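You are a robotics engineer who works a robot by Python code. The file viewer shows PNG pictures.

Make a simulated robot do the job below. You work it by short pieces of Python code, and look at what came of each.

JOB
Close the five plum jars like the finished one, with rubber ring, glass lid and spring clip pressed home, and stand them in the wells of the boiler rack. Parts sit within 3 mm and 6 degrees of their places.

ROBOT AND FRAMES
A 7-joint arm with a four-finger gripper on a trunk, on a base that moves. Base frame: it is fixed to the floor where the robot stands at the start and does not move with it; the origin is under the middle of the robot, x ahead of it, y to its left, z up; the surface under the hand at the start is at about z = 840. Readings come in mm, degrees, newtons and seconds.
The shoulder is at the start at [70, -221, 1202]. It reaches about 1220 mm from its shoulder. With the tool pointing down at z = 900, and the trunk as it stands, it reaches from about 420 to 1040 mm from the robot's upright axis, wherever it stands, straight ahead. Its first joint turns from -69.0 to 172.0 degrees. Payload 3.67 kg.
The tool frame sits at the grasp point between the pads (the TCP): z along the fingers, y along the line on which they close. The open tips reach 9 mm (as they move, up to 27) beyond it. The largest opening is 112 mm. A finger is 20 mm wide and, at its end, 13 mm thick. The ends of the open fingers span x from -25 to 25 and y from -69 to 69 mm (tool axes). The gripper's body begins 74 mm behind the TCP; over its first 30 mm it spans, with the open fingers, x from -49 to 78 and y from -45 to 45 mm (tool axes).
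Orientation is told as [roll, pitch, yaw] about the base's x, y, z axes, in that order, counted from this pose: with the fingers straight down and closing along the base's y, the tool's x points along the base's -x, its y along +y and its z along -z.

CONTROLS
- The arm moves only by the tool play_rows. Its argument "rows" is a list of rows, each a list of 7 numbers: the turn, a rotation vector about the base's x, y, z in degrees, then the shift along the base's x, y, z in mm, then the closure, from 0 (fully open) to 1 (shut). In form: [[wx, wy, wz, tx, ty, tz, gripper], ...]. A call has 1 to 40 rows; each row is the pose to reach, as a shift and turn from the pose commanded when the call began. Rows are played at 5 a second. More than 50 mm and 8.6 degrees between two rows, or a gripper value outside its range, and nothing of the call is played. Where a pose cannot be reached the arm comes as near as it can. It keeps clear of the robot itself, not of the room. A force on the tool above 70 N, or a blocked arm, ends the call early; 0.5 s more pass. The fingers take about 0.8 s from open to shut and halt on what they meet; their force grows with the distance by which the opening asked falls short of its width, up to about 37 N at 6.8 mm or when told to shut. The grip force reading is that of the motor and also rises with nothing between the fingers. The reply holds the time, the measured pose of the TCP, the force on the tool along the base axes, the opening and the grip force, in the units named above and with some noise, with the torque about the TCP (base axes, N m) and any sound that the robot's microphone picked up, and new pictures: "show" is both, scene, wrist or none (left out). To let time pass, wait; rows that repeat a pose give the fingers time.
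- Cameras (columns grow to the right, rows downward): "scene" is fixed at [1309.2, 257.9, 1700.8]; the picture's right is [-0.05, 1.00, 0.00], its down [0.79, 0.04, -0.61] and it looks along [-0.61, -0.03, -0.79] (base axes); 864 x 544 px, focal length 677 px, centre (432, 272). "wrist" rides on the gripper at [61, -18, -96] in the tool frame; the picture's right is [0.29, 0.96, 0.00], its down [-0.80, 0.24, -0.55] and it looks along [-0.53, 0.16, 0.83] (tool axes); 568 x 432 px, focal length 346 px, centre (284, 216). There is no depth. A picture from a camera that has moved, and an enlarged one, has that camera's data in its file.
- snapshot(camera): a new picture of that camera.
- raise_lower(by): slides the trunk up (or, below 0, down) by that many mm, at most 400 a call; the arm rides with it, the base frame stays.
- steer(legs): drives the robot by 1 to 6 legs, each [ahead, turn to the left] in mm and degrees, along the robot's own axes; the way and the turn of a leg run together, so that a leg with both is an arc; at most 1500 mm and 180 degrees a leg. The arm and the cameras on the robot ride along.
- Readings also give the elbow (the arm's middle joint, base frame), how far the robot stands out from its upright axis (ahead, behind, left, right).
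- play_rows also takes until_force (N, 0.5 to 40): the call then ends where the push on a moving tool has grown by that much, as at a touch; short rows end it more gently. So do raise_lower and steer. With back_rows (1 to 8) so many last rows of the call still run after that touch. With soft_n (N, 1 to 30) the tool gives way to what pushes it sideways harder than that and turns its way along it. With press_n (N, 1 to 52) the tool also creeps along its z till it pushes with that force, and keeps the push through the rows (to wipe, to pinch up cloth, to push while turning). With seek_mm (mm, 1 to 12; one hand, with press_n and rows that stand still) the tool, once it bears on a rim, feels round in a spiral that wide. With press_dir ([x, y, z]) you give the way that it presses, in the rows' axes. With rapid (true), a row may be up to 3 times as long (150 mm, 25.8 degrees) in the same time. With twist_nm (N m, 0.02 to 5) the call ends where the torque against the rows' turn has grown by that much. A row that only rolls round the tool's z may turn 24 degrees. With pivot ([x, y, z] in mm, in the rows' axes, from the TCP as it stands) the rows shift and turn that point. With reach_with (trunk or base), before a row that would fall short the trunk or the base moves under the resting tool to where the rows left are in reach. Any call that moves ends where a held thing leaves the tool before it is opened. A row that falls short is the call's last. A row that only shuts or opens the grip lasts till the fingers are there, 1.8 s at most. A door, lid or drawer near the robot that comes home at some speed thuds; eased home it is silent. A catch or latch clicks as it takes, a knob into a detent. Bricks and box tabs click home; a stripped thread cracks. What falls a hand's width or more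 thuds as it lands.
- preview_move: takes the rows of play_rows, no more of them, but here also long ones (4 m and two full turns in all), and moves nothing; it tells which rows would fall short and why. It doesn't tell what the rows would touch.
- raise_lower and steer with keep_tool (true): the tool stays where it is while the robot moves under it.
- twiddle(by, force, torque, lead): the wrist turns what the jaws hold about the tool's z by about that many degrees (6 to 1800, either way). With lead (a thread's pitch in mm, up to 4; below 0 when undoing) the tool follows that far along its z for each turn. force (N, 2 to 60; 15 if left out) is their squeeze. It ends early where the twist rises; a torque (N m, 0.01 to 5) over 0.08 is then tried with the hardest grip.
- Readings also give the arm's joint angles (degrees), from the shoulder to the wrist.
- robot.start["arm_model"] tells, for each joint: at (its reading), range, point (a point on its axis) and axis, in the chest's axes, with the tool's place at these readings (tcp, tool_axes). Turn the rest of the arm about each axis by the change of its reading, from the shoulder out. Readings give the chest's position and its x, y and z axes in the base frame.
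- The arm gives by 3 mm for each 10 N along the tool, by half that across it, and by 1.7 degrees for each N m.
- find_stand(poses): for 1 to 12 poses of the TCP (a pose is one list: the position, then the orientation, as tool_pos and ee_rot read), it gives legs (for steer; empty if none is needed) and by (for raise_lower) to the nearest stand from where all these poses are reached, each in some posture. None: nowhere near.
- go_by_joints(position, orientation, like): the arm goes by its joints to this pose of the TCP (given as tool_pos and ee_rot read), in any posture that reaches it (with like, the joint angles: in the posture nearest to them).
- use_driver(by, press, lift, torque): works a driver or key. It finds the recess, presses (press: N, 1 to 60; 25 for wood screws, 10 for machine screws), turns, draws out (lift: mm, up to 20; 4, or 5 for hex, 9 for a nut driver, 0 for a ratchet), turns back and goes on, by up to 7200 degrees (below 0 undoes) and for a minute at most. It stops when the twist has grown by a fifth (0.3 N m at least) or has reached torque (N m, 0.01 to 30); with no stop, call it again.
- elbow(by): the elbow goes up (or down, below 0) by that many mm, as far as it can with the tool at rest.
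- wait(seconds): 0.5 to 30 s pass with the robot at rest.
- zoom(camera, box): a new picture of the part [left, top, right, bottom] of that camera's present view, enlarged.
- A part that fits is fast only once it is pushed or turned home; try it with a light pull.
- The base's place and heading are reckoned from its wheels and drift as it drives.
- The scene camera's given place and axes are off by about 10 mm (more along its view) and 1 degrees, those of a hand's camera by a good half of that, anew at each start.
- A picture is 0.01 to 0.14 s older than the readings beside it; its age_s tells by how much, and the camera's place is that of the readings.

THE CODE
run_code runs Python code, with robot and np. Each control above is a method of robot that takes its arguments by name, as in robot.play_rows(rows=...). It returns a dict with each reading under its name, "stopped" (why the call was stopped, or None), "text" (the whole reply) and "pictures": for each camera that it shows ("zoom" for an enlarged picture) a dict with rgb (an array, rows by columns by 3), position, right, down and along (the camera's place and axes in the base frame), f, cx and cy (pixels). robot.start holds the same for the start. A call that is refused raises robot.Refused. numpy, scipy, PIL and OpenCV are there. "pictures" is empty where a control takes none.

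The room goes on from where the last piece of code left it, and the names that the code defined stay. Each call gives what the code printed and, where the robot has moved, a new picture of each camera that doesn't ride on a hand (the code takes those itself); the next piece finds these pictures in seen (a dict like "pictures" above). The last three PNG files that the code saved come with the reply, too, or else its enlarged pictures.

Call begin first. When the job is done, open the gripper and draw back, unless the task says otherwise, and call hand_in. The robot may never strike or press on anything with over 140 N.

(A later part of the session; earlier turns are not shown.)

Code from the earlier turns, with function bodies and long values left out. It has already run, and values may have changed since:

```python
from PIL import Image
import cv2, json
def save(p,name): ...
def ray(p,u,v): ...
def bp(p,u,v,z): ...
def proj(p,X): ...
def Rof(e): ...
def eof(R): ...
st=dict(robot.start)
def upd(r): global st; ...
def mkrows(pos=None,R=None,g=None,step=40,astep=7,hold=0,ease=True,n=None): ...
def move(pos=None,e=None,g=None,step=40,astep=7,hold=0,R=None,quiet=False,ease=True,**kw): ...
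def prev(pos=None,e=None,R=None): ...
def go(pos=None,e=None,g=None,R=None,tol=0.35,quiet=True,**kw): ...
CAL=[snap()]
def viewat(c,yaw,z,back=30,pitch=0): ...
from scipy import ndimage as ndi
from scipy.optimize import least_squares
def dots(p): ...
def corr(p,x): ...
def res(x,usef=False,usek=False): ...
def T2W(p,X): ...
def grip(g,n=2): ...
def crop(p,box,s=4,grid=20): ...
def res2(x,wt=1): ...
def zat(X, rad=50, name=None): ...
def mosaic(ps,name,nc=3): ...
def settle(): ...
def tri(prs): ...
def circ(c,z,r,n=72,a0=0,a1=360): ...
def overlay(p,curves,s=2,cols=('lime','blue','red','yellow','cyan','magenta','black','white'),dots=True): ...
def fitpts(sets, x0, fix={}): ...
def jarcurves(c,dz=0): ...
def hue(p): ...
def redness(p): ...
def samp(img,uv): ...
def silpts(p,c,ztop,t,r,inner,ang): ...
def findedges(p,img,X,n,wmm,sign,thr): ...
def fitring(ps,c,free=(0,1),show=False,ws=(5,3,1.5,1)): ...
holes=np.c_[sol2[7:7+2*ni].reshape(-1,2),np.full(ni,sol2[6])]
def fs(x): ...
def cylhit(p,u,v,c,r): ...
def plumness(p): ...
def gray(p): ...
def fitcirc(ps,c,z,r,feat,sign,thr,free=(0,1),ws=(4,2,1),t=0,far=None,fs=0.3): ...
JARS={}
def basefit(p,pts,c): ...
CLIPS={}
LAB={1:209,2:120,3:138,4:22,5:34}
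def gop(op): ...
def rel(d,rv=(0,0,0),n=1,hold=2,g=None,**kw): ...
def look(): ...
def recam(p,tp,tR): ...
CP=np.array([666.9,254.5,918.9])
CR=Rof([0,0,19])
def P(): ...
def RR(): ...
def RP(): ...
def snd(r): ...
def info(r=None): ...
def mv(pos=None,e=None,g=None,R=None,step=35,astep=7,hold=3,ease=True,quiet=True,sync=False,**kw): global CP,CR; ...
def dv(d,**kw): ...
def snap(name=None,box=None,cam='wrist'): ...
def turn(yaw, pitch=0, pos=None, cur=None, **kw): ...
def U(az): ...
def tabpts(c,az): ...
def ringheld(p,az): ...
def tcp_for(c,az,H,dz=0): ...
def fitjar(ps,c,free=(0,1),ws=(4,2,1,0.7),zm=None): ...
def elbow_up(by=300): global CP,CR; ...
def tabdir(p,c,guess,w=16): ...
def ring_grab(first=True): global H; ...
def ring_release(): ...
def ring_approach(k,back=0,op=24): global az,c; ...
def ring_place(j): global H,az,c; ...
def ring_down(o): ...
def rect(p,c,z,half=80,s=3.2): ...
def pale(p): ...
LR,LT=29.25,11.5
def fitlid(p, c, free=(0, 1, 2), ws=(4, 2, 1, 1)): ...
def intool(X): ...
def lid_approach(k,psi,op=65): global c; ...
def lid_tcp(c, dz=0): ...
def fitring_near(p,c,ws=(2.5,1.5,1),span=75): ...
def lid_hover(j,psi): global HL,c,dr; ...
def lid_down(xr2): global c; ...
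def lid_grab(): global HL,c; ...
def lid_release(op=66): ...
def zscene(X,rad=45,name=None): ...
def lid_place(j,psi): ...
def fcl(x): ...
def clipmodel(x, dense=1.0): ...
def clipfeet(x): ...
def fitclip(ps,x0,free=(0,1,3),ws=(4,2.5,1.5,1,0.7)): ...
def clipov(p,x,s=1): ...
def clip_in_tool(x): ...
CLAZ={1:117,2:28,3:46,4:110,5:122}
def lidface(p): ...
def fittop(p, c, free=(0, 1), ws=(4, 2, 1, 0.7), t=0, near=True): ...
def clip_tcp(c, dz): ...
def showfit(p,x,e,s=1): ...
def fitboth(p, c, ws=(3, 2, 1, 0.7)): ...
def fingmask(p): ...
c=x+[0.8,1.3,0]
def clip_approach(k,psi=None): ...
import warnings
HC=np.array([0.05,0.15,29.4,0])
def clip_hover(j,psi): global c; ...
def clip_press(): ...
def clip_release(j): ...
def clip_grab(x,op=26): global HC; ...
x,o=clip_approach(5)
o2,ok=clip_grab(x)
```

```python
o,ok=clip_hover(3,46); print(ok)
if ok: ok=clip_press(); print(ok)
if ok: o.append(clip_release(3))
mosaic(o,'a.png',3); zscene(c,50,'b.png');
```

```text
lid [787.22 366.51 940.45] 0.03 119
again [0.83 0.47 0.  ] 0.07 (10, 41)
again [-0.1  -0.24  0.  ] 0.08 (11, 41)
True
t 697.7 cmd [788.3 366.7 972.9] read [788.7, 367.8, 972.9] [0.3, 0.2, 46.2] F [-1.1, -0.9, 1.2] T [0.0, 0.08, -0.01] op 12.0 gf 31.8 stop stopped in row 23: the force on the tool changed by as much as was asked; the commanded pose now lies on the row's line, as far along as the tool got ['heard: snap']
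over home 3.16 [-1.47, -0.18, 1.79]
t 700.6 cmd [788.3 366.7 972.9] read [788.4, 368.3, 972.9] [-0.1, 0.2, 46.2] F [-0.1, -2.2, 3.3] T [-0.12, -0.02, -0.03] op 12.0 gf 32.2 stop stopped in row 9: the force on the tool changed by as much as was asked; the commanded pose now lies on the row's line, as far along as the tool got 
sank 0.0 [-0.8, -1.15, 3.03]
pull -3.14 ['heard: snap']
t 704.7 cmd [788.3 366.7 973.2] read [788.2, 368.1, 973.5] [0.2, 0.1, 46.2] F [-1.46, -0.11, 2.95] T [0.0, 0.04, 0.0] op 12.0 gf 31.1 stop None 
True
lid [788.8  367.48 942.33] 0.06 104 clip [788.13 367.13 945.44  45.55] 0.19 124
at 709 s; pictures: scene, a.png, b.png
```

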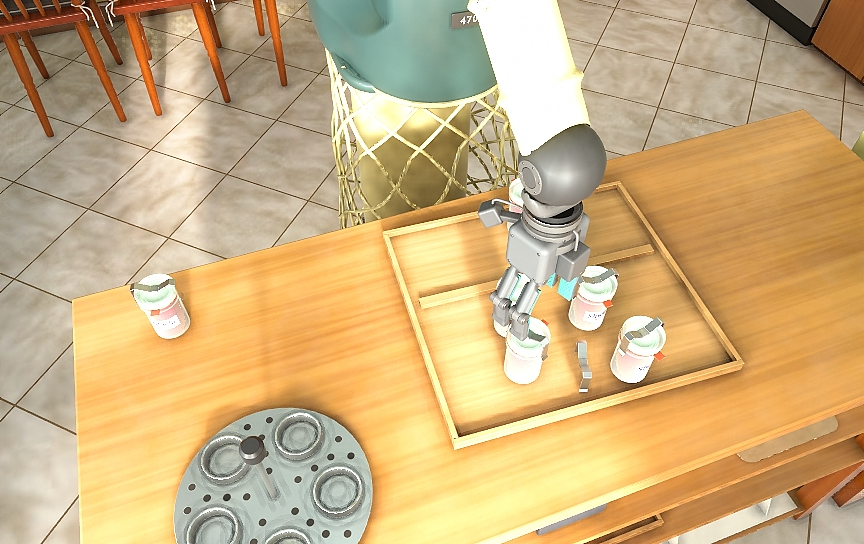

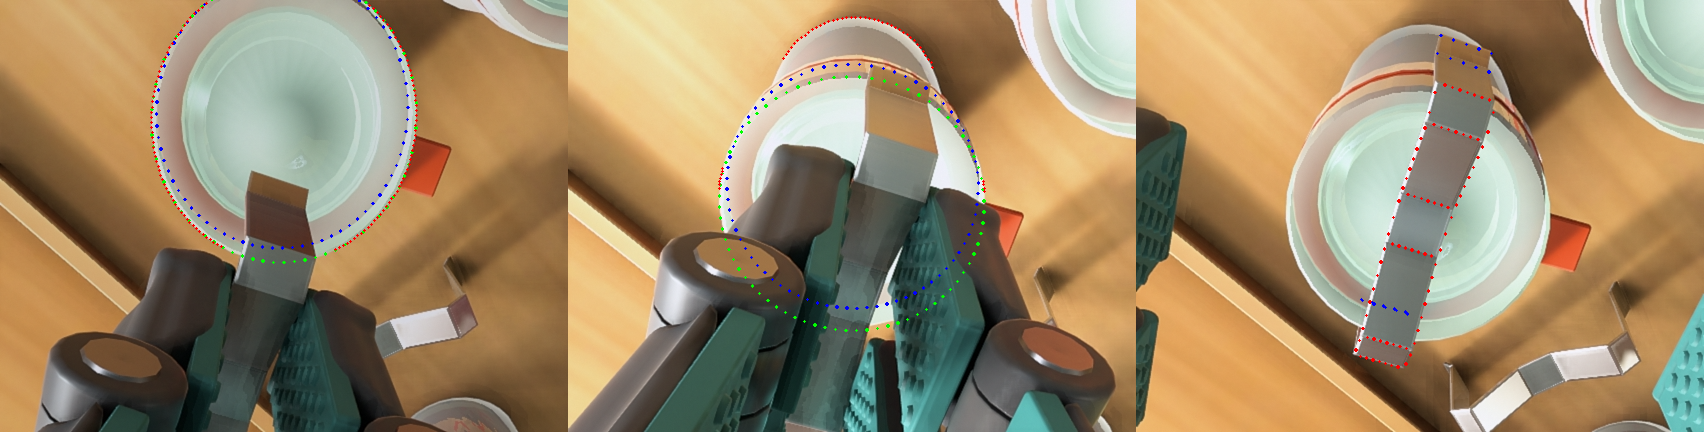

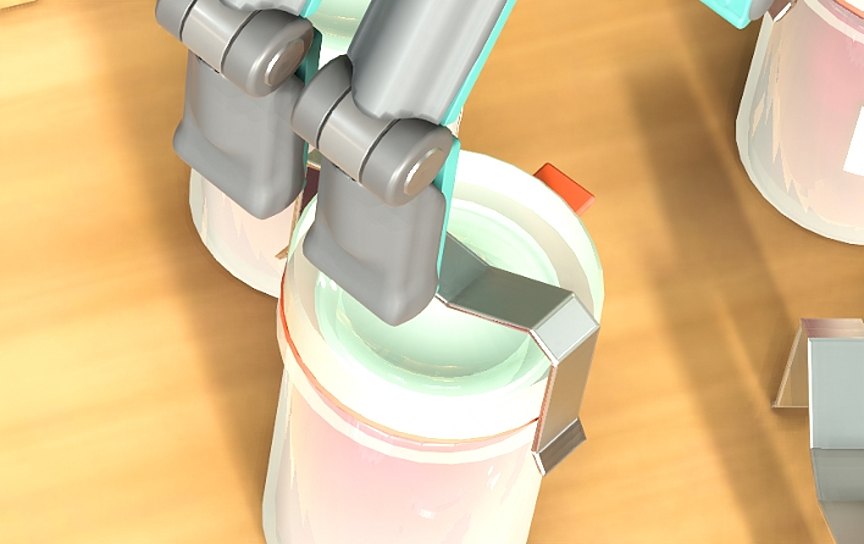

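```python
x,o=clip_approach(3,psi=2); o2,ok=clip_grab(x,op=21); print(ok,HC); mosaic(o+o2,'a.png',2); print(st['joint angles'],st['elbow']); zscene([785,455,920],90,'b.png');
```

```text
far (array([788.01237616, 452.0512452 , 877.        ,   2.08628077]), 0.11, 132)
mid [787.87 451.54 877.82   2.1 ] 0.07 132
near [-2.200e-01  4.600e-01  4.603e+01 -2.000e-02] [788.1 452.  877.8   2.1] 0.07 132
down [ 0.07 -0.05 29.06 -0.04] 0.08 132
t 721.6 cmd [788.1 452.  906.3] read [786.9, 451.9, 906.8] [0.1, -0.2, 2.2] F [0.02, 0.11, -0.23] T [-0.05, 0.02, -0.01] op 11.9 gf 32.9 stop None 
t 723.5 cmd [788.1 452.  931.3] read [787.6, 451.4, 931.1] [0.1, -0.2, 2.2] F [-0.03, 0.23, -0.6] T [0.01, 0.02, 0.0] op 11.9 gf 32.4 stop None 
held [-0.06 -0.04 29.17  0.04] 0.13 81
True [-1.98592625e-02  1.50000000e-01  2.91313714e+01  0.00000000e+00]
[133.6, -13.1, 9.5, 97.6, 3.4, -34.4, 32.3] [535.3, 277.9, 1526.4]
at 724 s; pictures: scene, a.png, b.png
```

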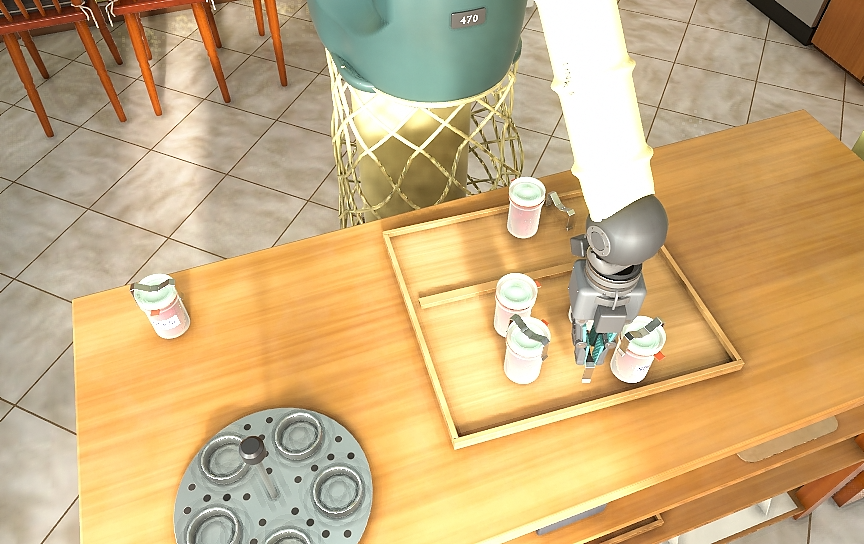

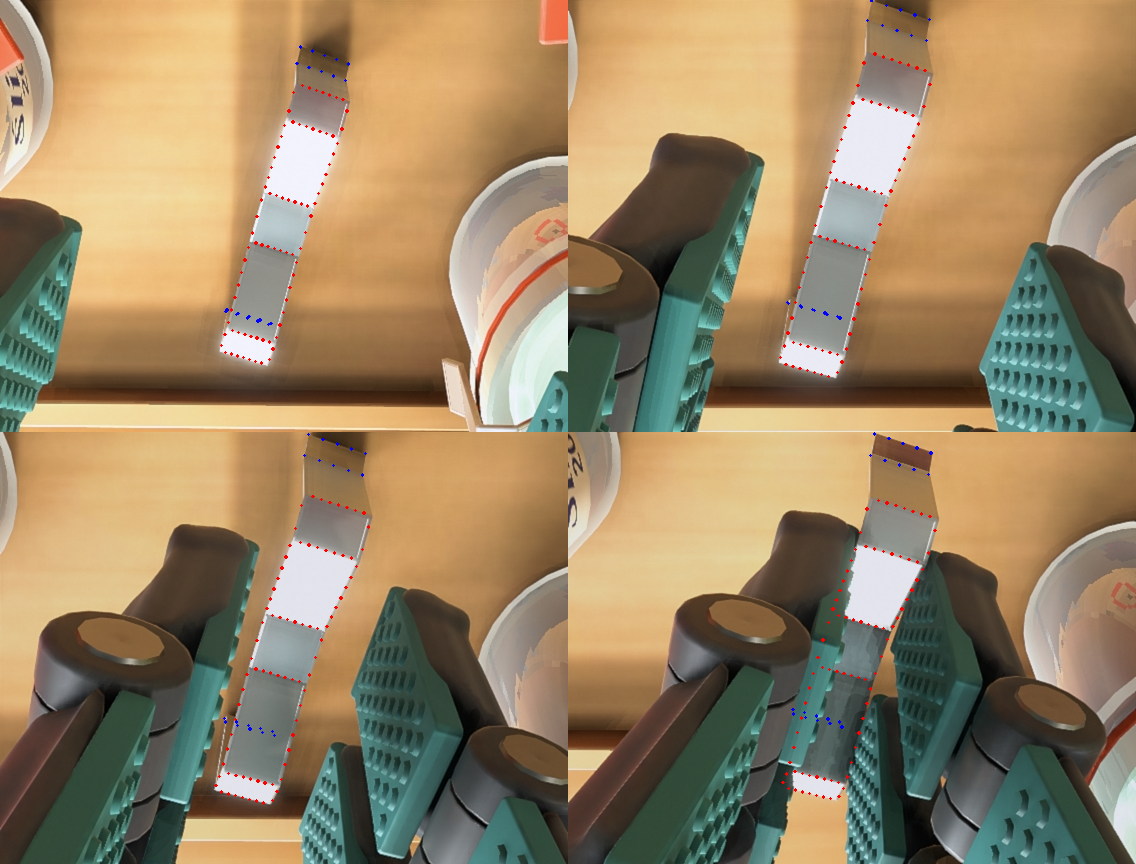

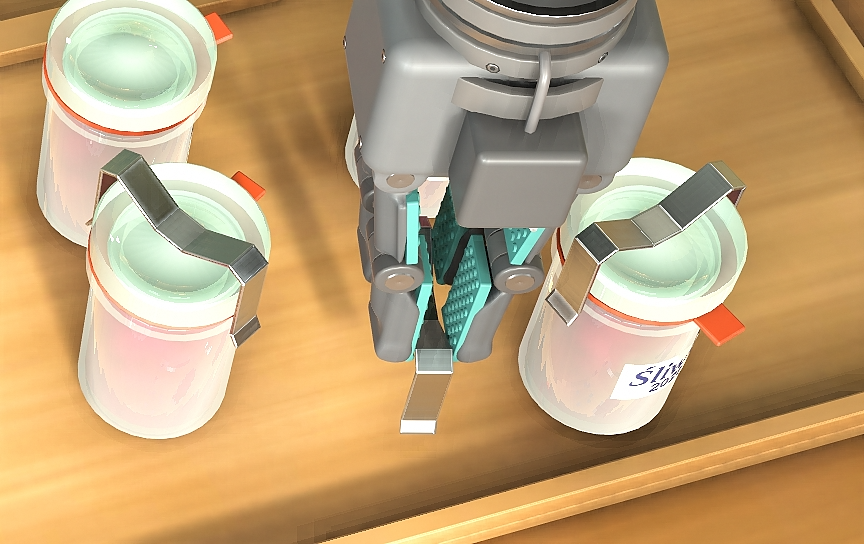

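```python
o,ok=clip_hover(2,28); print(ok)
if ok: ok=clip_press(); print(ok)
if ok: o.append(clip_release(2))
mosaic(o,'a.png',3); zscene(c,50,'b.png');
```

```text
lid [712.4 355.4 940.2] 0.08 127
again [1.13 0.02 0.  ] 0.13 (10, 41)
again [-0.11 -0.88  0.  ] 0.13 (12, 41)
True
t 737.3 cmd [713.4 354.5 973.9] read [712.8, 353.6, 973.9] [-0.3, 0.0, 28.2] F [-1.7, 1.0, 1.1] T [0.05, 0.04, 0.0] op 11.9 gf 32.1 stop stopped in row 23: the force on the tool changed by as much as was asked; the commanded pose now lies on the row's line, as far along as the tool got ['heard: snap']
over home 3.37 [-1.34, 0.55, 1.35]
t 740.1 cmd [713.4 354.5 974.1] read [711.6, 355.8, 974.1] [-0.3, 0.0, 28.2] F [-1.8, -0.6, 4.3] T [0.01, 0.03, 0.01] op 11.9 gf 32.6 stop stopped in row 9: the force on the tool changed by as much as was asked; the commanded pose now lies on the row's line, as far along as the tool got 
sank -0.2 [-1.33, -0.45, 3.61]
t 742.5 cmd [713.4 354.5 978.6] read [711.8, 354.8, 975.8] [-0.4, 0.0, 28.2] F [-0.15, 0.04, -2.79] T [0.0, 0.0, 0.0] op 11.9 gf 32.5 stop None 
pull -2.79 ['heard: snap']
t 744.2 cmd [713.4 354.5 974.4] read [713.2, 355.3, 974.0] [-0.3, -0.1, 28.2] F [-0.53, -0.15, 0.68] T [0.02, -0.02, -0.01] op 11.9 gf 32.7 stop None 
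True
t 748.0 cmd [ 713.4  354.5 1024.4] read [711.0, 352.6, 1022.6] [-0.3, -0.1, 28.2] F [-0.07, -0.14, 0.04] T [0.03, -0.03, -0.02] op 79.1 gf 0.1 stop None 
lid [714.53 356.35 942.42] 0.04 103 clip [713.94 355.46 945.99  28.27] 0.1 129
at 748 s; pictures: scene, a.png, b.png
```

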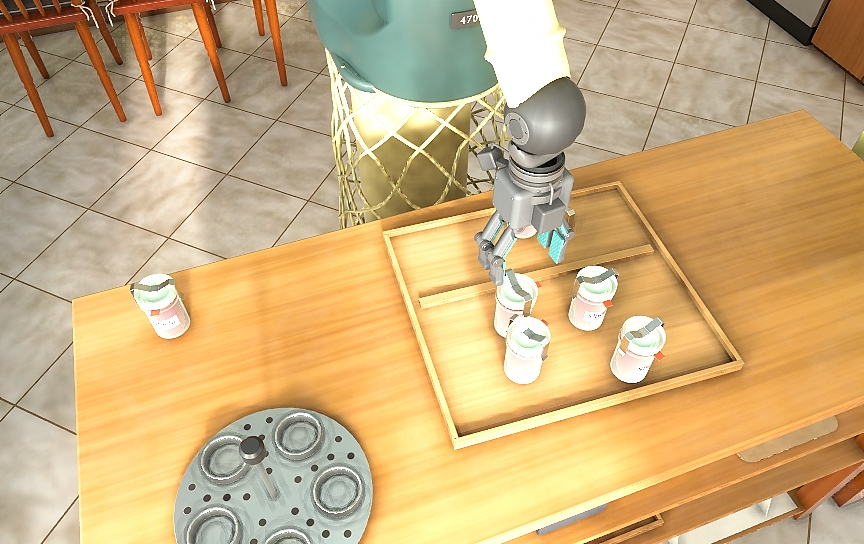

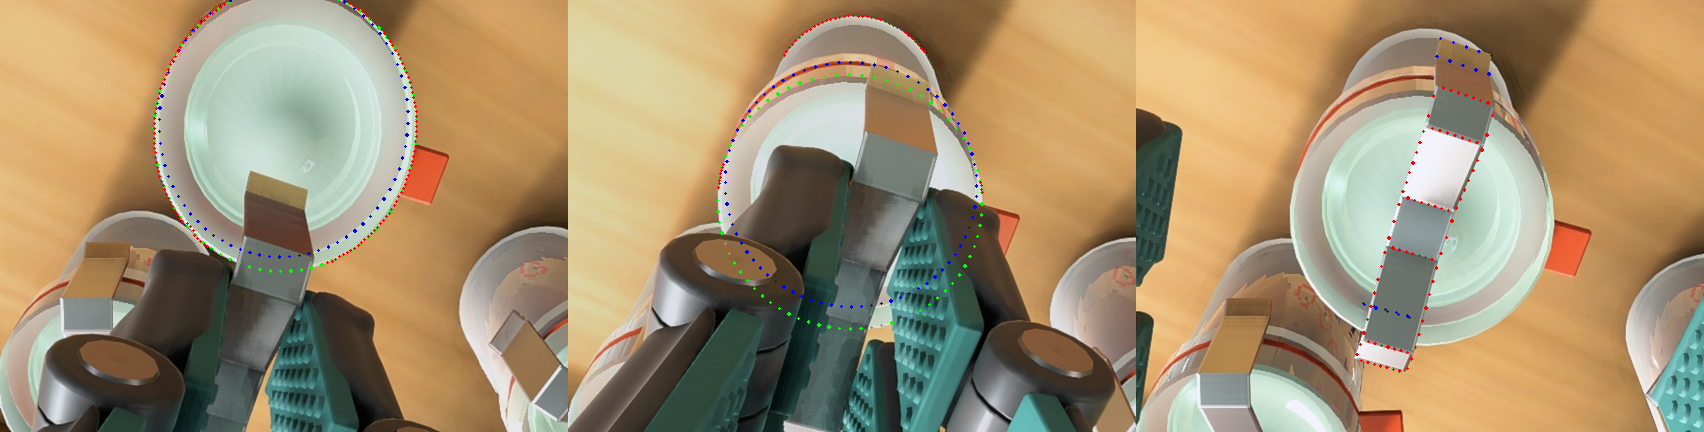

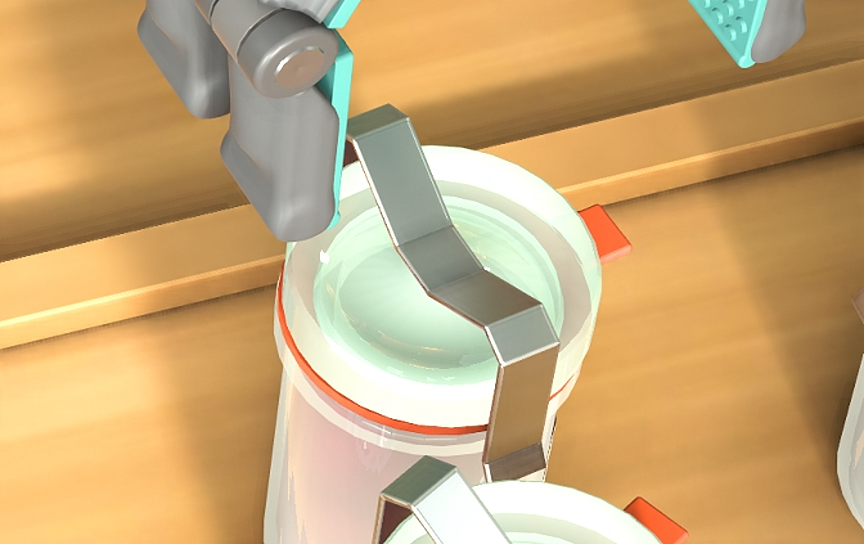

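```python
x,o=clip_approach(1,psi=33); o2,ok=clip_grab(x,op=22); print(ok,HC); mosaic(o+o2,'a.png',2); print(st['joint angles'],st['elbow'])
```

```text
far (array([480.10663041, 442.94639248, 877.        ,  32.84135847]), 0.12, 132)
mid [478.65 443.75 877.84  32.69] 0.07 126
near [ 1.07 -1.21 44.95  0.  ] [478.4 442.2 878.9  32.7] 0.07 132
down [-0.05 -0.14 29.77  0.  ] 0.09 128
down [ 8.000e-02 -1.200e-01  2.757e+01  1.000e-02] 0.08 127
t 763.4 cmd [478.5 442.1 906.1] read [478.2, 443.0, 904.9] [-0.2, -0.1, 32.7] F [-0.05, -0.07, 0.26] T [0.04, 0.01, 0.0] op 12.0 gf 32.3 stop None 
t 765.3 cmd [478.5 442.1 931.1] read [479.1, 443.3, 930.1] [-0.2, -0.1, 32.7] F [0.06, 0.17, 0.11] T [-0.01, -0.02, 0.02] op 12.0 gf 31.9 stop None 
held [-0.85 -0.05 27.61  0.11] 0.06 59
True [-0.54311844  0.15       27.59896045  0.        ]
[144.0, -12.1, 35.8, 128.8, -39.2, -19.4, 62.1] [468.8, 260.7, 1596.4]
at 765 s; pictures: scene, a.png
```

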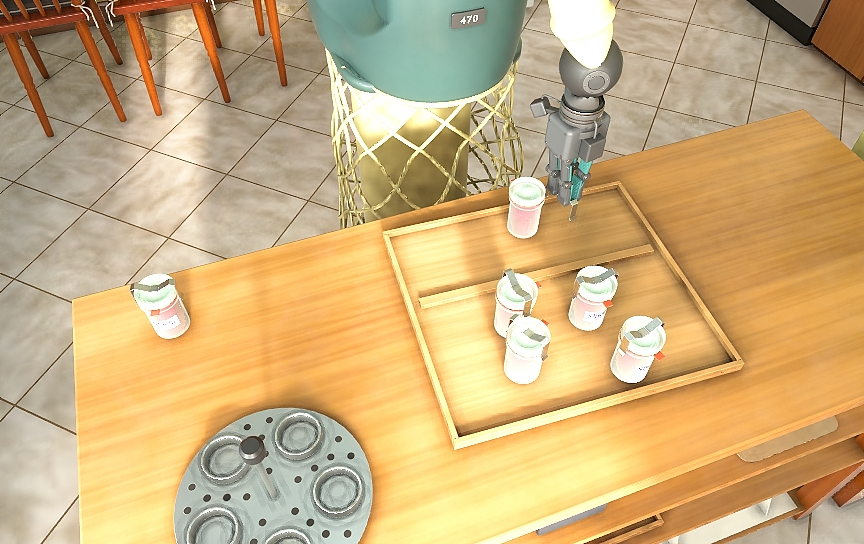

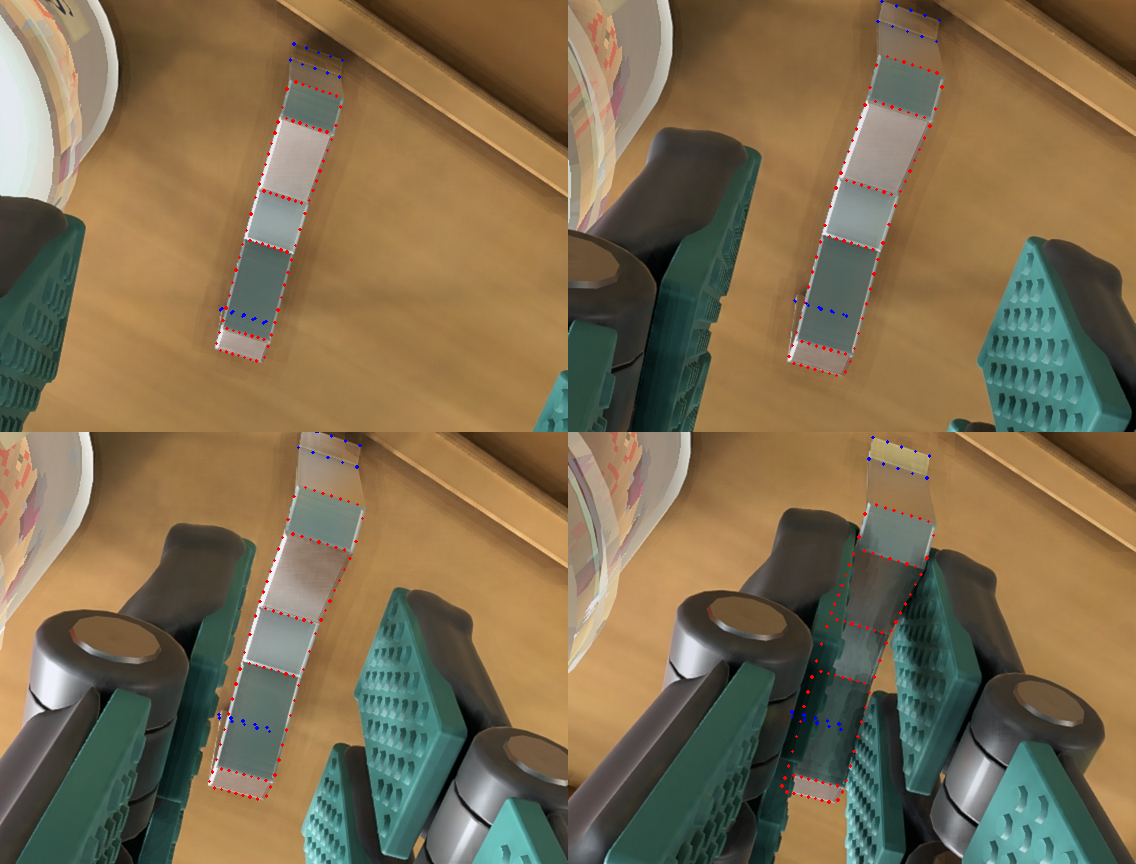

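```python
o,ok=clip_hover(1,117); print(ok)
if ok: ok=clip_press(); print(ok)
if ok: o.append(clip_release(1))
mosaic(o,'a.png',3); zscene(c,50,'b.png'); print(JARS,CLAZ)
```

```text
lid [507.25 378.47 940.49] 0.04 121
again [0.15 1.32 0.  ] 0.07 (6, 41)
again [0.09 0.3  0.  ] 0.13 (6, 41)
True
t 779.4 cmd [507.7 379.8 982.4] read [507.4, 379.9, 982.4] [-0.2, 0.4, 117.1] F [0.8, 0.1, 0.9] T [-0.06, -0.05, 0.0] op 12.0 gf 32.1 stop stopped in row 16: the force on the tool changed by as much as was asked; the commanded pose now lies on the row's line, as far along as the tool got 
over home 13.11 [0.1, -0.32, 0.22]
False
{1: array([507.20073454, 379.73730715]), 2: array([714.23296486, 355.90422444]), 3: array([788.46403435, 367.3065727 ]), 4: array([691.8, 469.6]), 5: array([778.41346597, 521.88633372])} {1: 117, 2: np.float64(28.26745372285414), 3: np.float64(45.54959016114365), 4: 110, 5: np.float64(122.18404173242506)}
at 780 s; pictures: scene, a.png, b.png
```

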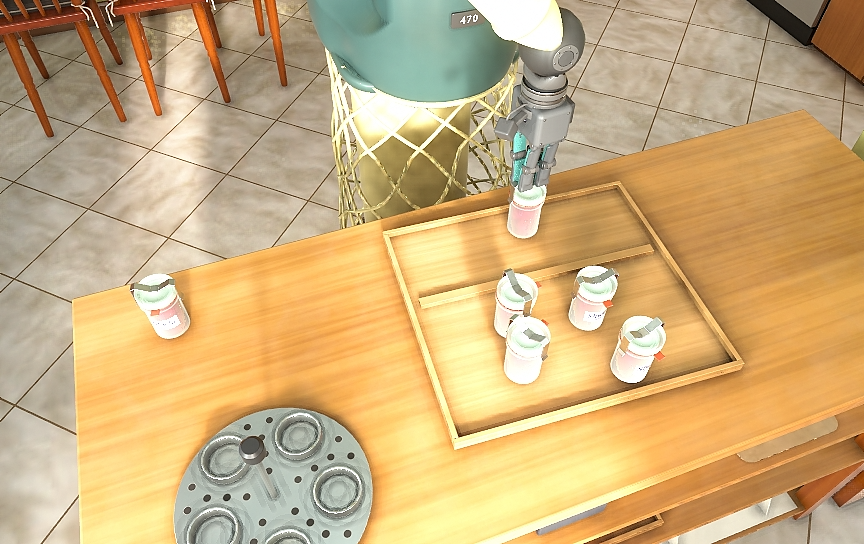

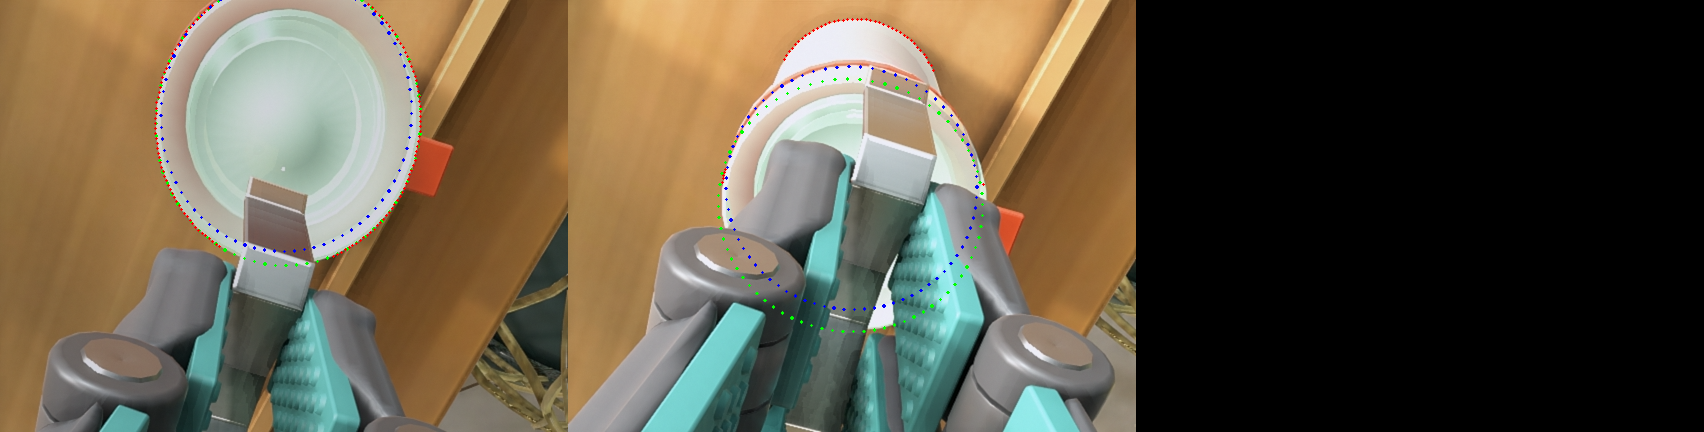

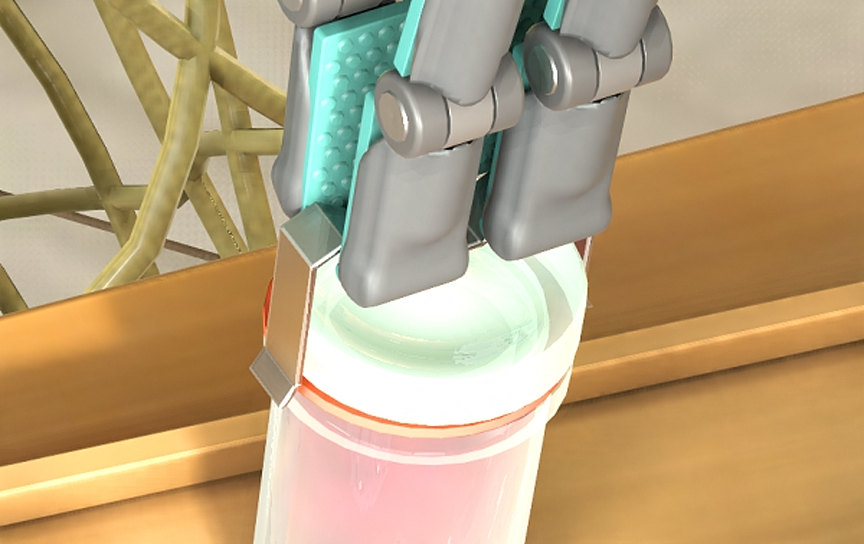

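```python
c=c+U(297)*0.7
mv(clip_tcp(c,14),hold=3,quiet=False)
r=mv(clip_tcp(c,-2),step=1,ease=False,hold=0,until_force=7); settle(); info(); print('over home',CP[2]-clip_tcp(c,0)[2])
zat(c,48,'a.png'); zscene(c,50,'b.png');
```

```text
t 780.8 cmd [508.  379.2 983.3] read [507.5, 379.0, 983.5] [-0.2, 0.3, 117.1] F [0.0, 0.06, -0.2] T [0.01, -0.01, 0.02] op 12.0 gf 32.2 stop None 
t 784.3 cmd [508.  379.2 972.2] read [507.4, 379.5, 972.2] [-0.1, 0.3, 117.1] F [0.3, 0.1, 0.4] T [-0.01, 0.04, -0.04] op 12.0 gf 31.9 stop stopped in row 15: the force on the tool changed by as much as was asked; the commanded pose now lies on the row's line, as far along as the tool got ['heard: snap']
t 784.9 cmd [508.  379.2 972.2] read [507.4, 379.6, 972.2] [-0.1, 0.3, 117.1] F [0.07, -0.43, 0.52] T [-0.03, 0.05, -0.02] op 12.0 gf 31.6 stop None 
over home 2.9101141468848937
at 785 s; pictures: scene, a.png, b.png
```

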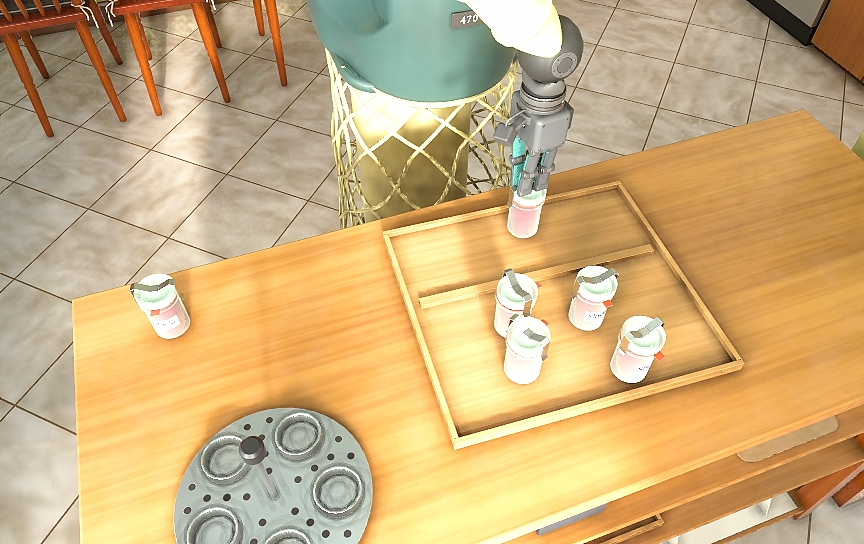

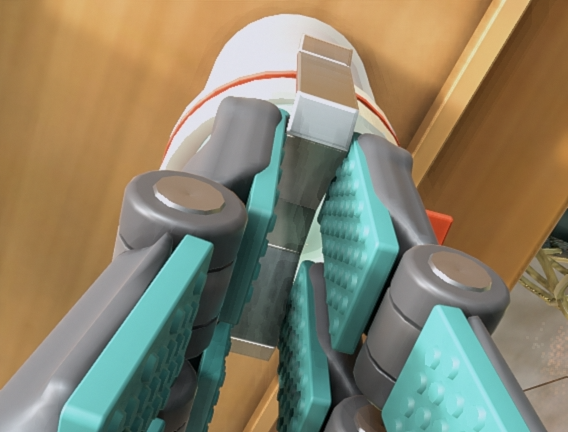

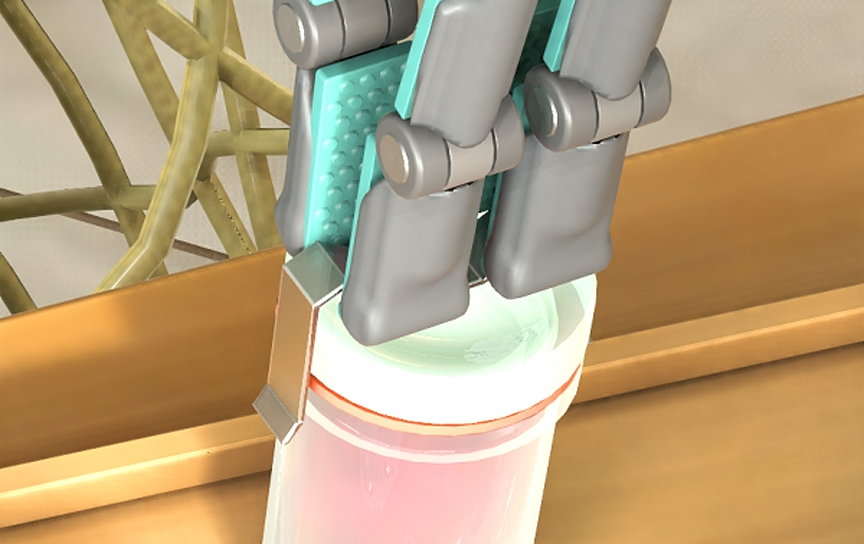

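```python
z0=CP[2]
r=dv([0,0,-10],step=1,ease=False,hold=0,until_force=18); settle(); print('sank',round(z0-CP[2],2),st.get('mean force'))
z1=CP[2]
dv([0,0,4.5],step=1,ease=False,hold=4); print('pull',st['mean force'])
mv([CP[0],CP[1],z1+0.3],step=1,ease=False,hold=3,quiet=False)
a=clip_release(1); save({'rgb':a},'b.png')
mv([CP[0],CP[1],1080],hold=0,g=0)
turn(40,0,[800,150,1100]); elbow_up()
mv([930,20,1100],[0,0,21],sync=True); settle()
RK=[snap(None,[130,0,420,221])]
mv([975,40,1075],[0,0,21]); settle(); RK.append(snap(None,[130,0,420,221]))
mosaic([cv2.resize(np.asarray(p['rgb']),None,fx=2,fy=2,interpolation=cv2.INTER_CUBIC) for p in RK],'a.png',1)
```

```text
t 786.9 cmd [508.  379.2 972.2] read [507.8, 379.5, 972.2] [-0.3, 0.1, 117.1] F [1.0, 1.0, 0.4] T [0.11, 0.05, -0.02] op 12.0 gf 31.7 stop stopped in row 8: the force on the tool changed by as much as was asked; the commanded pose now lies on the row's line, as far along as the tool got 
sank 0.0 [0.35, 0.85, 0.69]
pull [-0.04, 0.12, -2.73]
t 790.9 cmd [508.  379.2 972.5] read [507.9, 378.8, 971.7] [-0.1, 0.3, 117.0] F [-0.31, -0.03, -1.71] T [-0.01, 0.01, 0.03] op 12.0 gf 31.9 stop None 
lid [506.95 380.29 941.16] 0.04 105 clip [508.2  379.51 945.55 117.13] 0.06 130
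elbow [469.3, 69.0, 1661.7] [155.3, 4.6, -7.2, 114.3, -1.5, -40.6, -25.9]
at 807 s; pictures: scene, b.png, a.png
```

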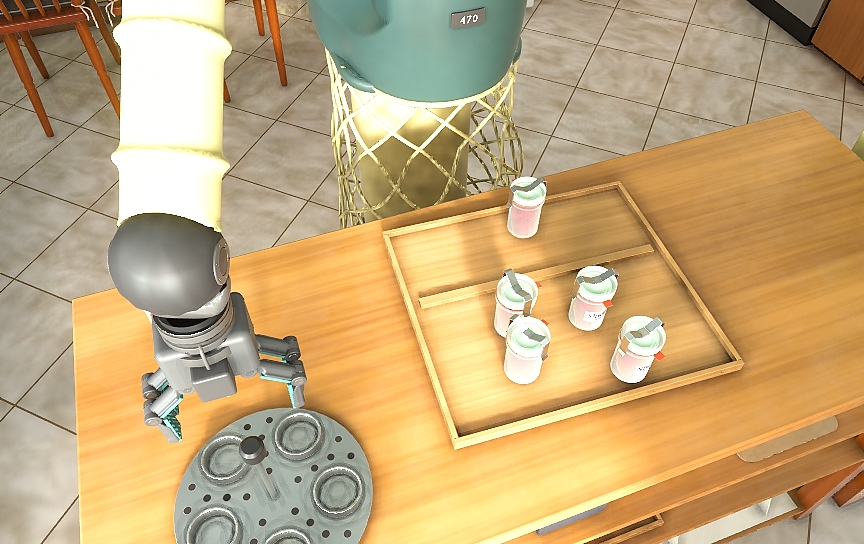

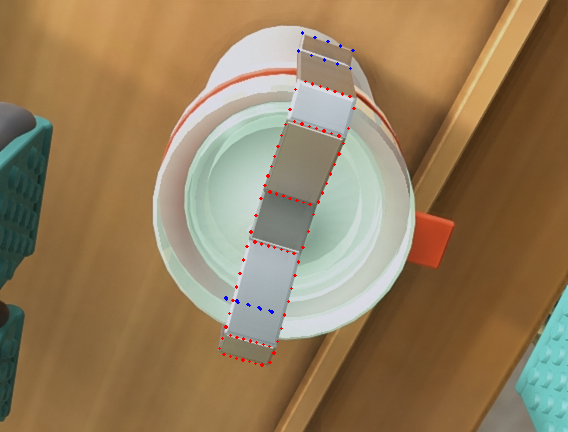

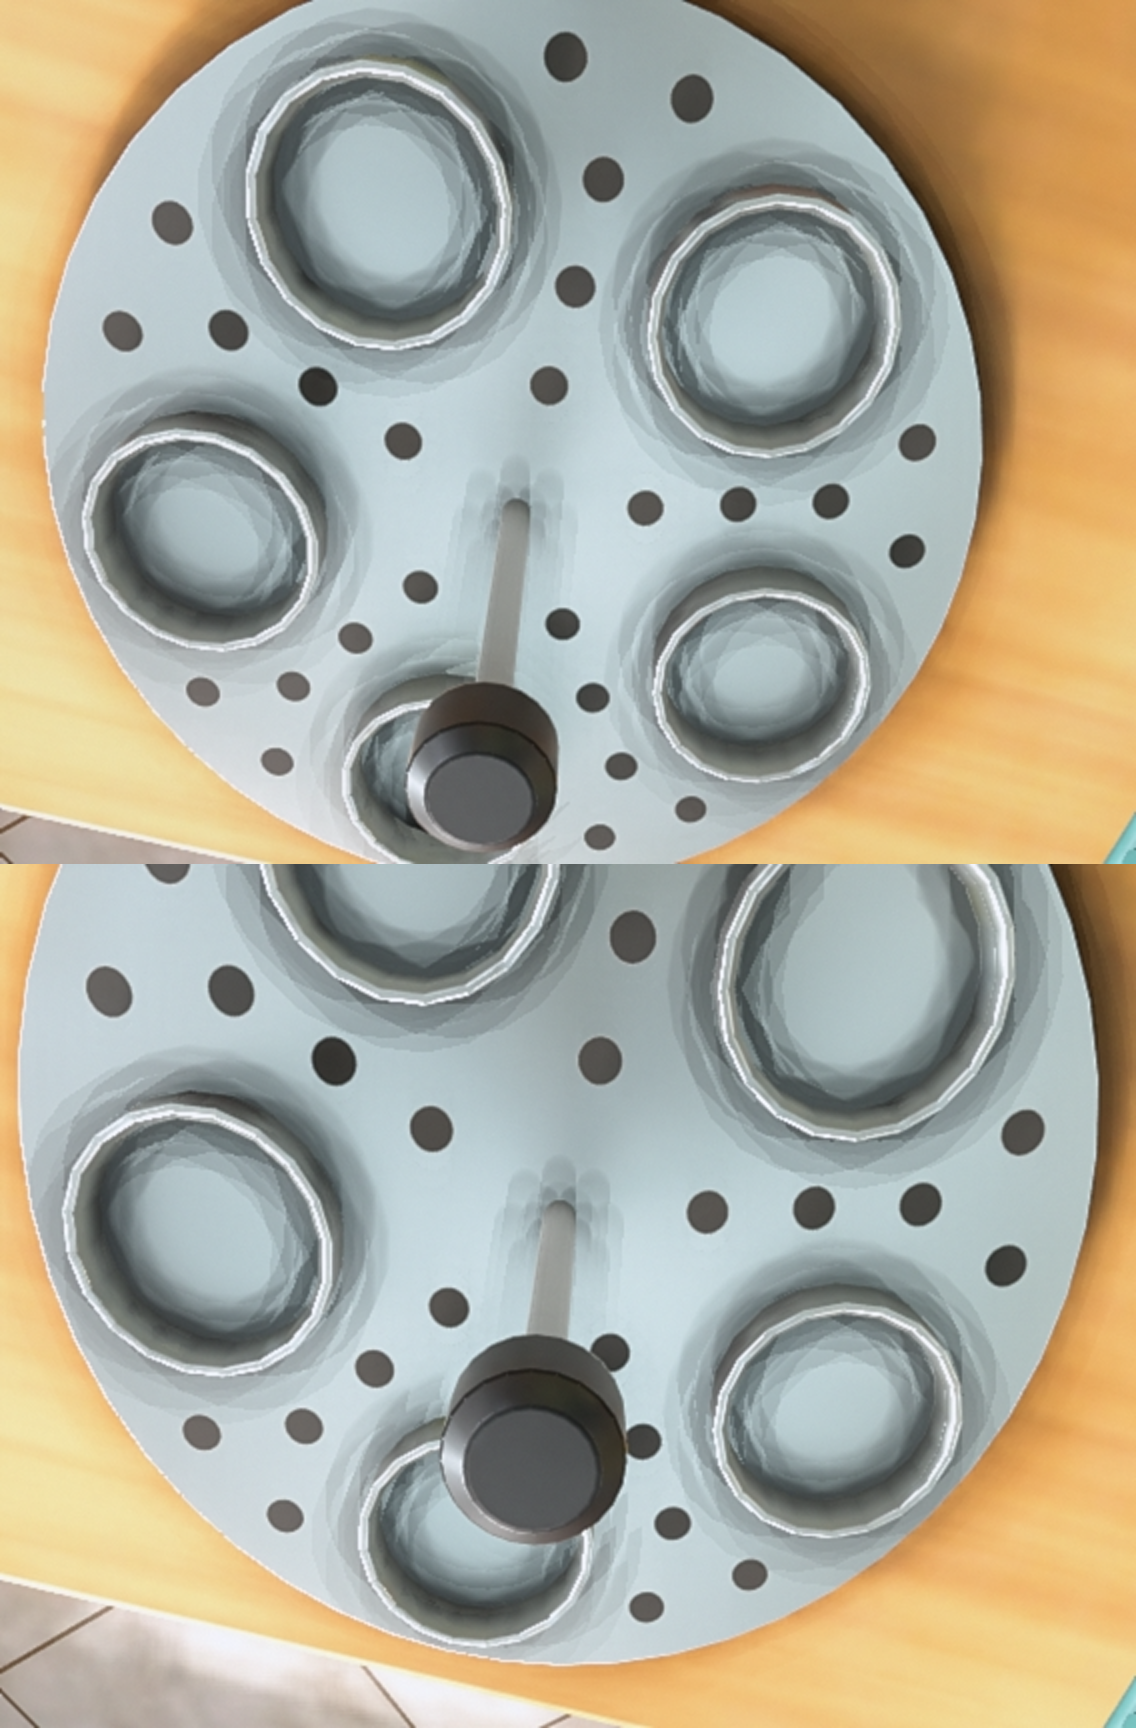

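```python
def dots2(p):
    g=cv2.cvtColor(np.asarray(p['rgb']),cv2.COLOR_RGB2GRAY).astype(float); g=ndi.gaussian_filter(g,0.7)
    uv=proj(p,holes); dist=(holes-p['position'])@p['along']; out=[]
    for i,((u,v),d) in enumerate(zip(uv,dist)):
        r=4.6*p['f']/d; R_=int(2.6*r)
        if not(R_<u<568-R_ and R_<v<432-R_): continue
        u0,v0=int(u)-R_,int(v)-R_; w=g[v0:v0+2*R_+1,u0:u0+2*R_+1]; hi=np.percentile(w,70); lo=np.percentile(w,4)
        if hi-lo<30: continue
        lab,n=ndi.label(w<lo+0.5*(hi-lo)); best=None
        for k in range(1,n+1):
            ys,xs=np.nonzero(lab==k); a=len(xs)
            if a<0.45*np.pi*r*r or a>1.5*np.pi*r*r or xs.min()==0 or ys.min()==0 or xs.max()==2*R_ or ys.max()==2*R_: continue
            ev=np.linalg.eigvalsh(np.cov(xs,ys))
            if ev[0]/ev[1]<0.4 or a/(4*np.pi*np.sqrt(ev.prod()))<0.95: continue
            best=(i,xs.mean()+u0+0.5,ys.mean()+v0+0.5)
        if best: out.append(best)
    return np.array(out)
def regrack(p,rot=False,usez=True):
    d=dots2(p); ii=d[:,0].astype(int)
    def f(y):
        X=holes[ii]+[y[0],y[1],y[2]]
        return np.r_[(proj(p,X)-d[:,1:]).ravel()*np.median((X-p['position'])@p['along'])/p['f'],y[2]*0.05]
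    s=least_squares(f,np.zeros(3),loss='soft_l1',f_scale=0.3)
    return s.x,round(float(np.median(np.abs(s.fun))),2),len(ii)
VW=[]
for p in RK+[recam(q,q['tp'],q['tR']) for q in CAL]:
    try: d,m,n=regrack(p)
    except Exception as e: print('skip'); continue
    q=dict(p); q['position']=p['position']-d; VW.append(q); print(d.round(2),m,n,end=' | ')
RCen=holes.mean(0); print('\ncentre',RCen)
ah=np.degrees(np.arctan2(*(holes-RCen)[:,1::-1].T)); rh=np.linalg.norm((holes-RCen)[:,:2],axis=1)
a0=np.degrees(np.angle(np.exp(5j*np.radians(ah[rh<90])).mean()))/5+36; print('well az',a0)
w0=bp(VW[0],774/2,325/2,866); print(np.linalg.norm((w0-RCen)[:2]),np.degrees(np.arctan2(*(w0-RCen)[1::-1])))
def ridge(p): 
    g=cv2.cvtColor(np.asarray(p['rgb']),cv2.COLOR_RGB2GRAY).astype(float); return ndi.gaussian_filter(g,0.7)-ndi.gaussian_filter(g,3)
RI=[ridge(q) for q in VW]
def score(y):
    X=np.vstack([circ(RCen+U(y[0]+72*k)*y[1],y[2],y[3],48) for k in range(5)]); t=0
    for q,im in zip(VW,RI):
        uv=proj(q,X); ok=(uv[:,1]>0)&(uv[:,1]<432)&(uv[:,0]>0)&(uv[:,0]<568); t+=(samp(im,uv)*ok).sum()
    return -t
from scipy.optimize import minimize
best=min(([a0,R_,z,r] for R_ in np.arange(78,90,1.5) for z in np.arange(858,874,2) for r in np.arange(27,33,1.)),key=score)
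s=minimize(score,best,method='Nelder-Mead',options=dict(initial_simplex=np.array(best)+np.r_[np.zeros((1,4)),np.eye(4)*0.7])); WY=s.x; print(WY)
WELLS=[RCen+U(WY[0]+72*k)*WY[1] for k in range(5)]; print(np.round(WELLS,1))
print('knob top',tri([(VW[0],478/2,799/2),(VW[1],531/2,(1467-864)/2)]))
Image.fromarray(overlay(VW[0],[np.vstack([circ(w,WY[2],WY[3]) for w in WELLS]),np.vstack([circ(w,850,28.0) for w in WELLS])],2,cols=('red','blue'))).save('a.png'); settle();
```

```text
[-0.23 -0.41  0.31] 0.03 24 | [-0.77 -0.76  0.14] 0.09 19 | [-0.14  0.92  0.74] 0.11 24 | [-0.18 -0.03  0.79] 0.08 25 | [-0.56 -0.1   0.36] 0.06 21 | [-1.15  0.15 -0.18] 0.09 23 | [-0.94 -0.85  0.04] 0.08 24 | [-1.35  0.8  -0.32] 0.08 20 | [-0.08 -0.85  1.24] 0.06 20 | [ 0.   -0.08 -0.94] 0.07 18 | [-0.45 -1.05 -1.3 ] 0.07 23 | [-0.83 -1.39 -0.97] 0.06 20 | [-1.04  1.09  0.37] 0.05 12 | [-0.14 -1.12 -0.07] 0.08 25 | [-0.29 -0.42  0.5 ] 0.09 22 | [ 0.18  0.39 -0.64] 0.04 19 | [-0.14 -1.31 -0.66] 0.05 23 | [ 0.86 -0.63 -0.69] 0.11 25 | 
centre [989.97534789  46.13927198 850.03984507]
well az 22.62075294836783
83.26090111608647 167.7109733407831
[ 22.65299977  82.19004375 865.85683254  29.13768331]
[[1065.8   77.8  850. ]
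 [ 983.3  128.1  850. ]
 [ 910.    65.1  850. ]
 [ 947.2  -24.1  850. ]
 [1043.5  -16.2  850. ]]
knob top (array([ 988.59797617,   44.54262682, 1000.21432247]), [[-1.0, -0.2], [1.3, 0.3]])
at 807 s; pictures: scene, a.png
```

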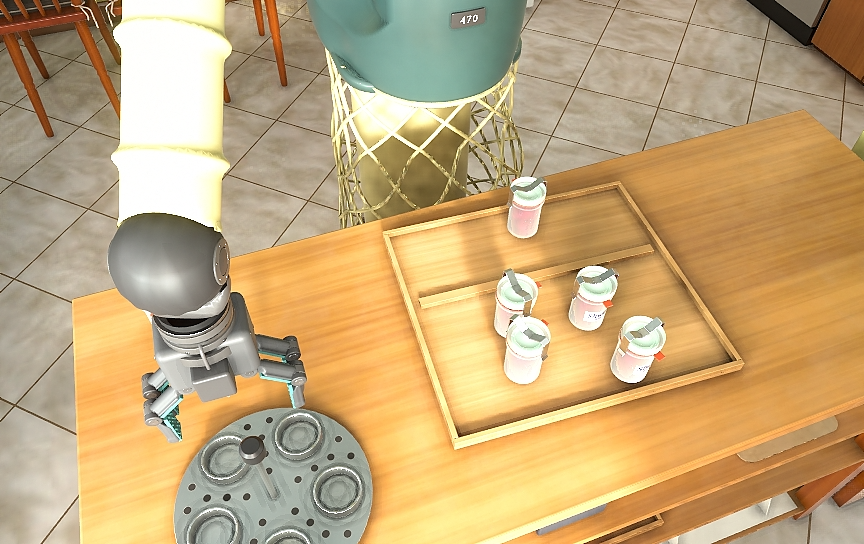

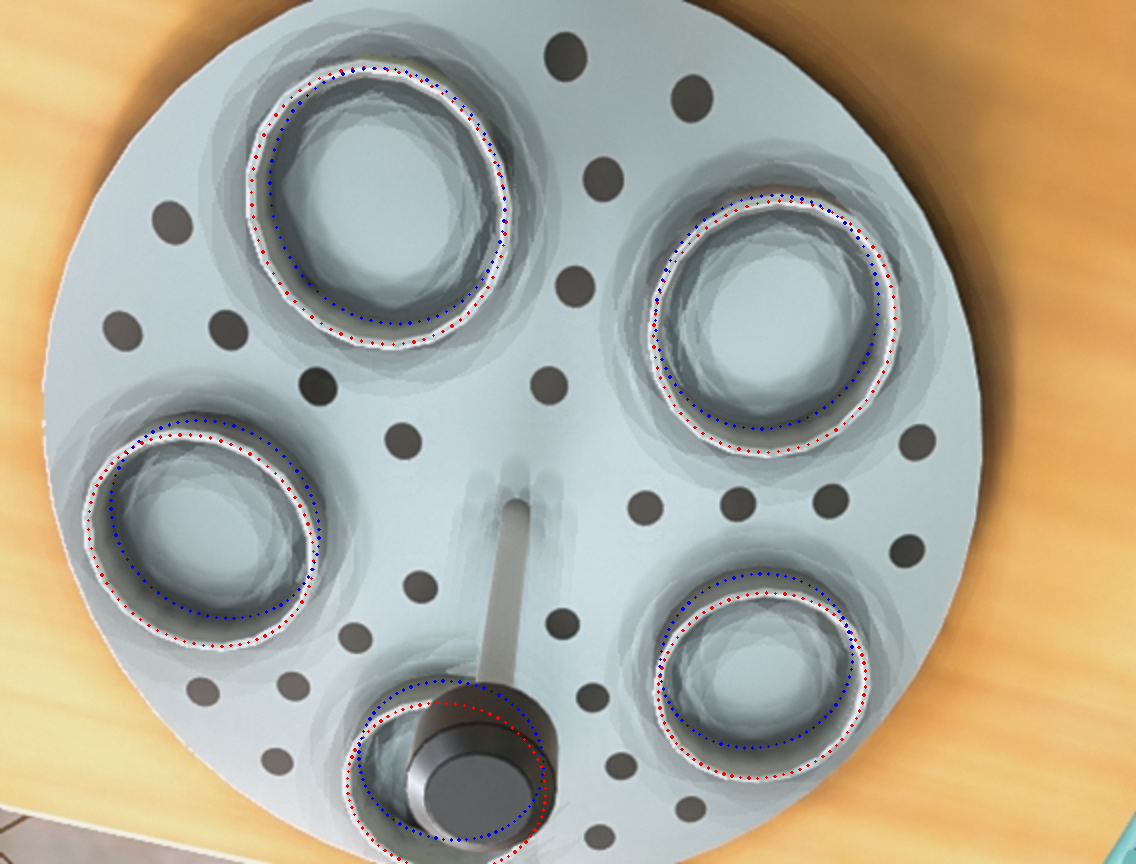

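```python
JPSI={3:-5,2:-22.5,1:66,4:59.2,5:71.5}
def tabdir2(p,c,guess):
    return tabdir(p,[c[0],c[1],c[2]-LT+0.5],guess,w=16)
def jar_approach(j):
    global c
    psi=JPSI[j]; c=np.array([*JARS[j],941.])
    if CP[2]<1040: mv([CP[0],CP[1],1060],hold=0)
    turn(psi,0,[c[0],c[1],1060],g=gop(85),sync=True)
    mv([c[0],c[1],1005],[0,0,psi],sync=True); settle()
    p=zat(c,50); xl,m,n,e=fittop(p,c,free=(0,1,2),near=False); xc,m2,n2=fitclip([p],np.r_[xl[:2],xl[2]+4,CLAZ[j]],free=range(4),ws=(3,2,1.5,1,0.7)); ta=tabdir2(p,xl,LAB[j])
    print('lid',xl.round(2),m,n,'clip',xc.round(2),m2,n2,'tab',ta); o=[overlay(p,[circ(xl,xl[2],LR),clipmodel(xc,2)[0],tabpts(xl-[0,0,LT],ta[0])],1)]
    c=xl.copy(); c[2]=0.5*(xl[2]+xc[2]-4)
    mv([c[0],c[1],c[2]+36],g=gop(69),step=12)
    p=zat(c,50); xl,m,n,e=fittop(p,c,near=False); print('lid',intool(xl).round(2),m,n); o.append(showfit(p,xl,e)); c=xl
    return o,m<0.15 and np.abs(intool(xl)[:2]).max()<2.5
def jar_down():
    global c
    mv([c[0],c[1],c[2]+34],hold=1)
    r=mv([c[0],c[1],c[2]+4.5],step=3,until_force=3)
    p=zat(c,50); x,m,n,e=fitboth(p,c); print('down',intool(x).round(2),m,n)
    return showfit(p,x,e),x,not r['stopped']
o,ok=jar_approach(3)
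if ok: a,x,ok=jar_down(); o.append(a)
print(ok); mosaic(o,'a.png',3); zscene(c,55,'b.png');
```

```text
lid [789.68 368.26 938.93] 0.06 112 clip [788.27 367.92 942.63  46.06] 0.13 132 tab (139.0249999999988, [[139.0, 12.3], [139.1, 12.3], [139.0, 12.2], [138.9, 12.2]])
lid [-1.72  1.32 36.  ] 0.23 99
False
at 814 s; pictures: scene, a.png, b.png
```

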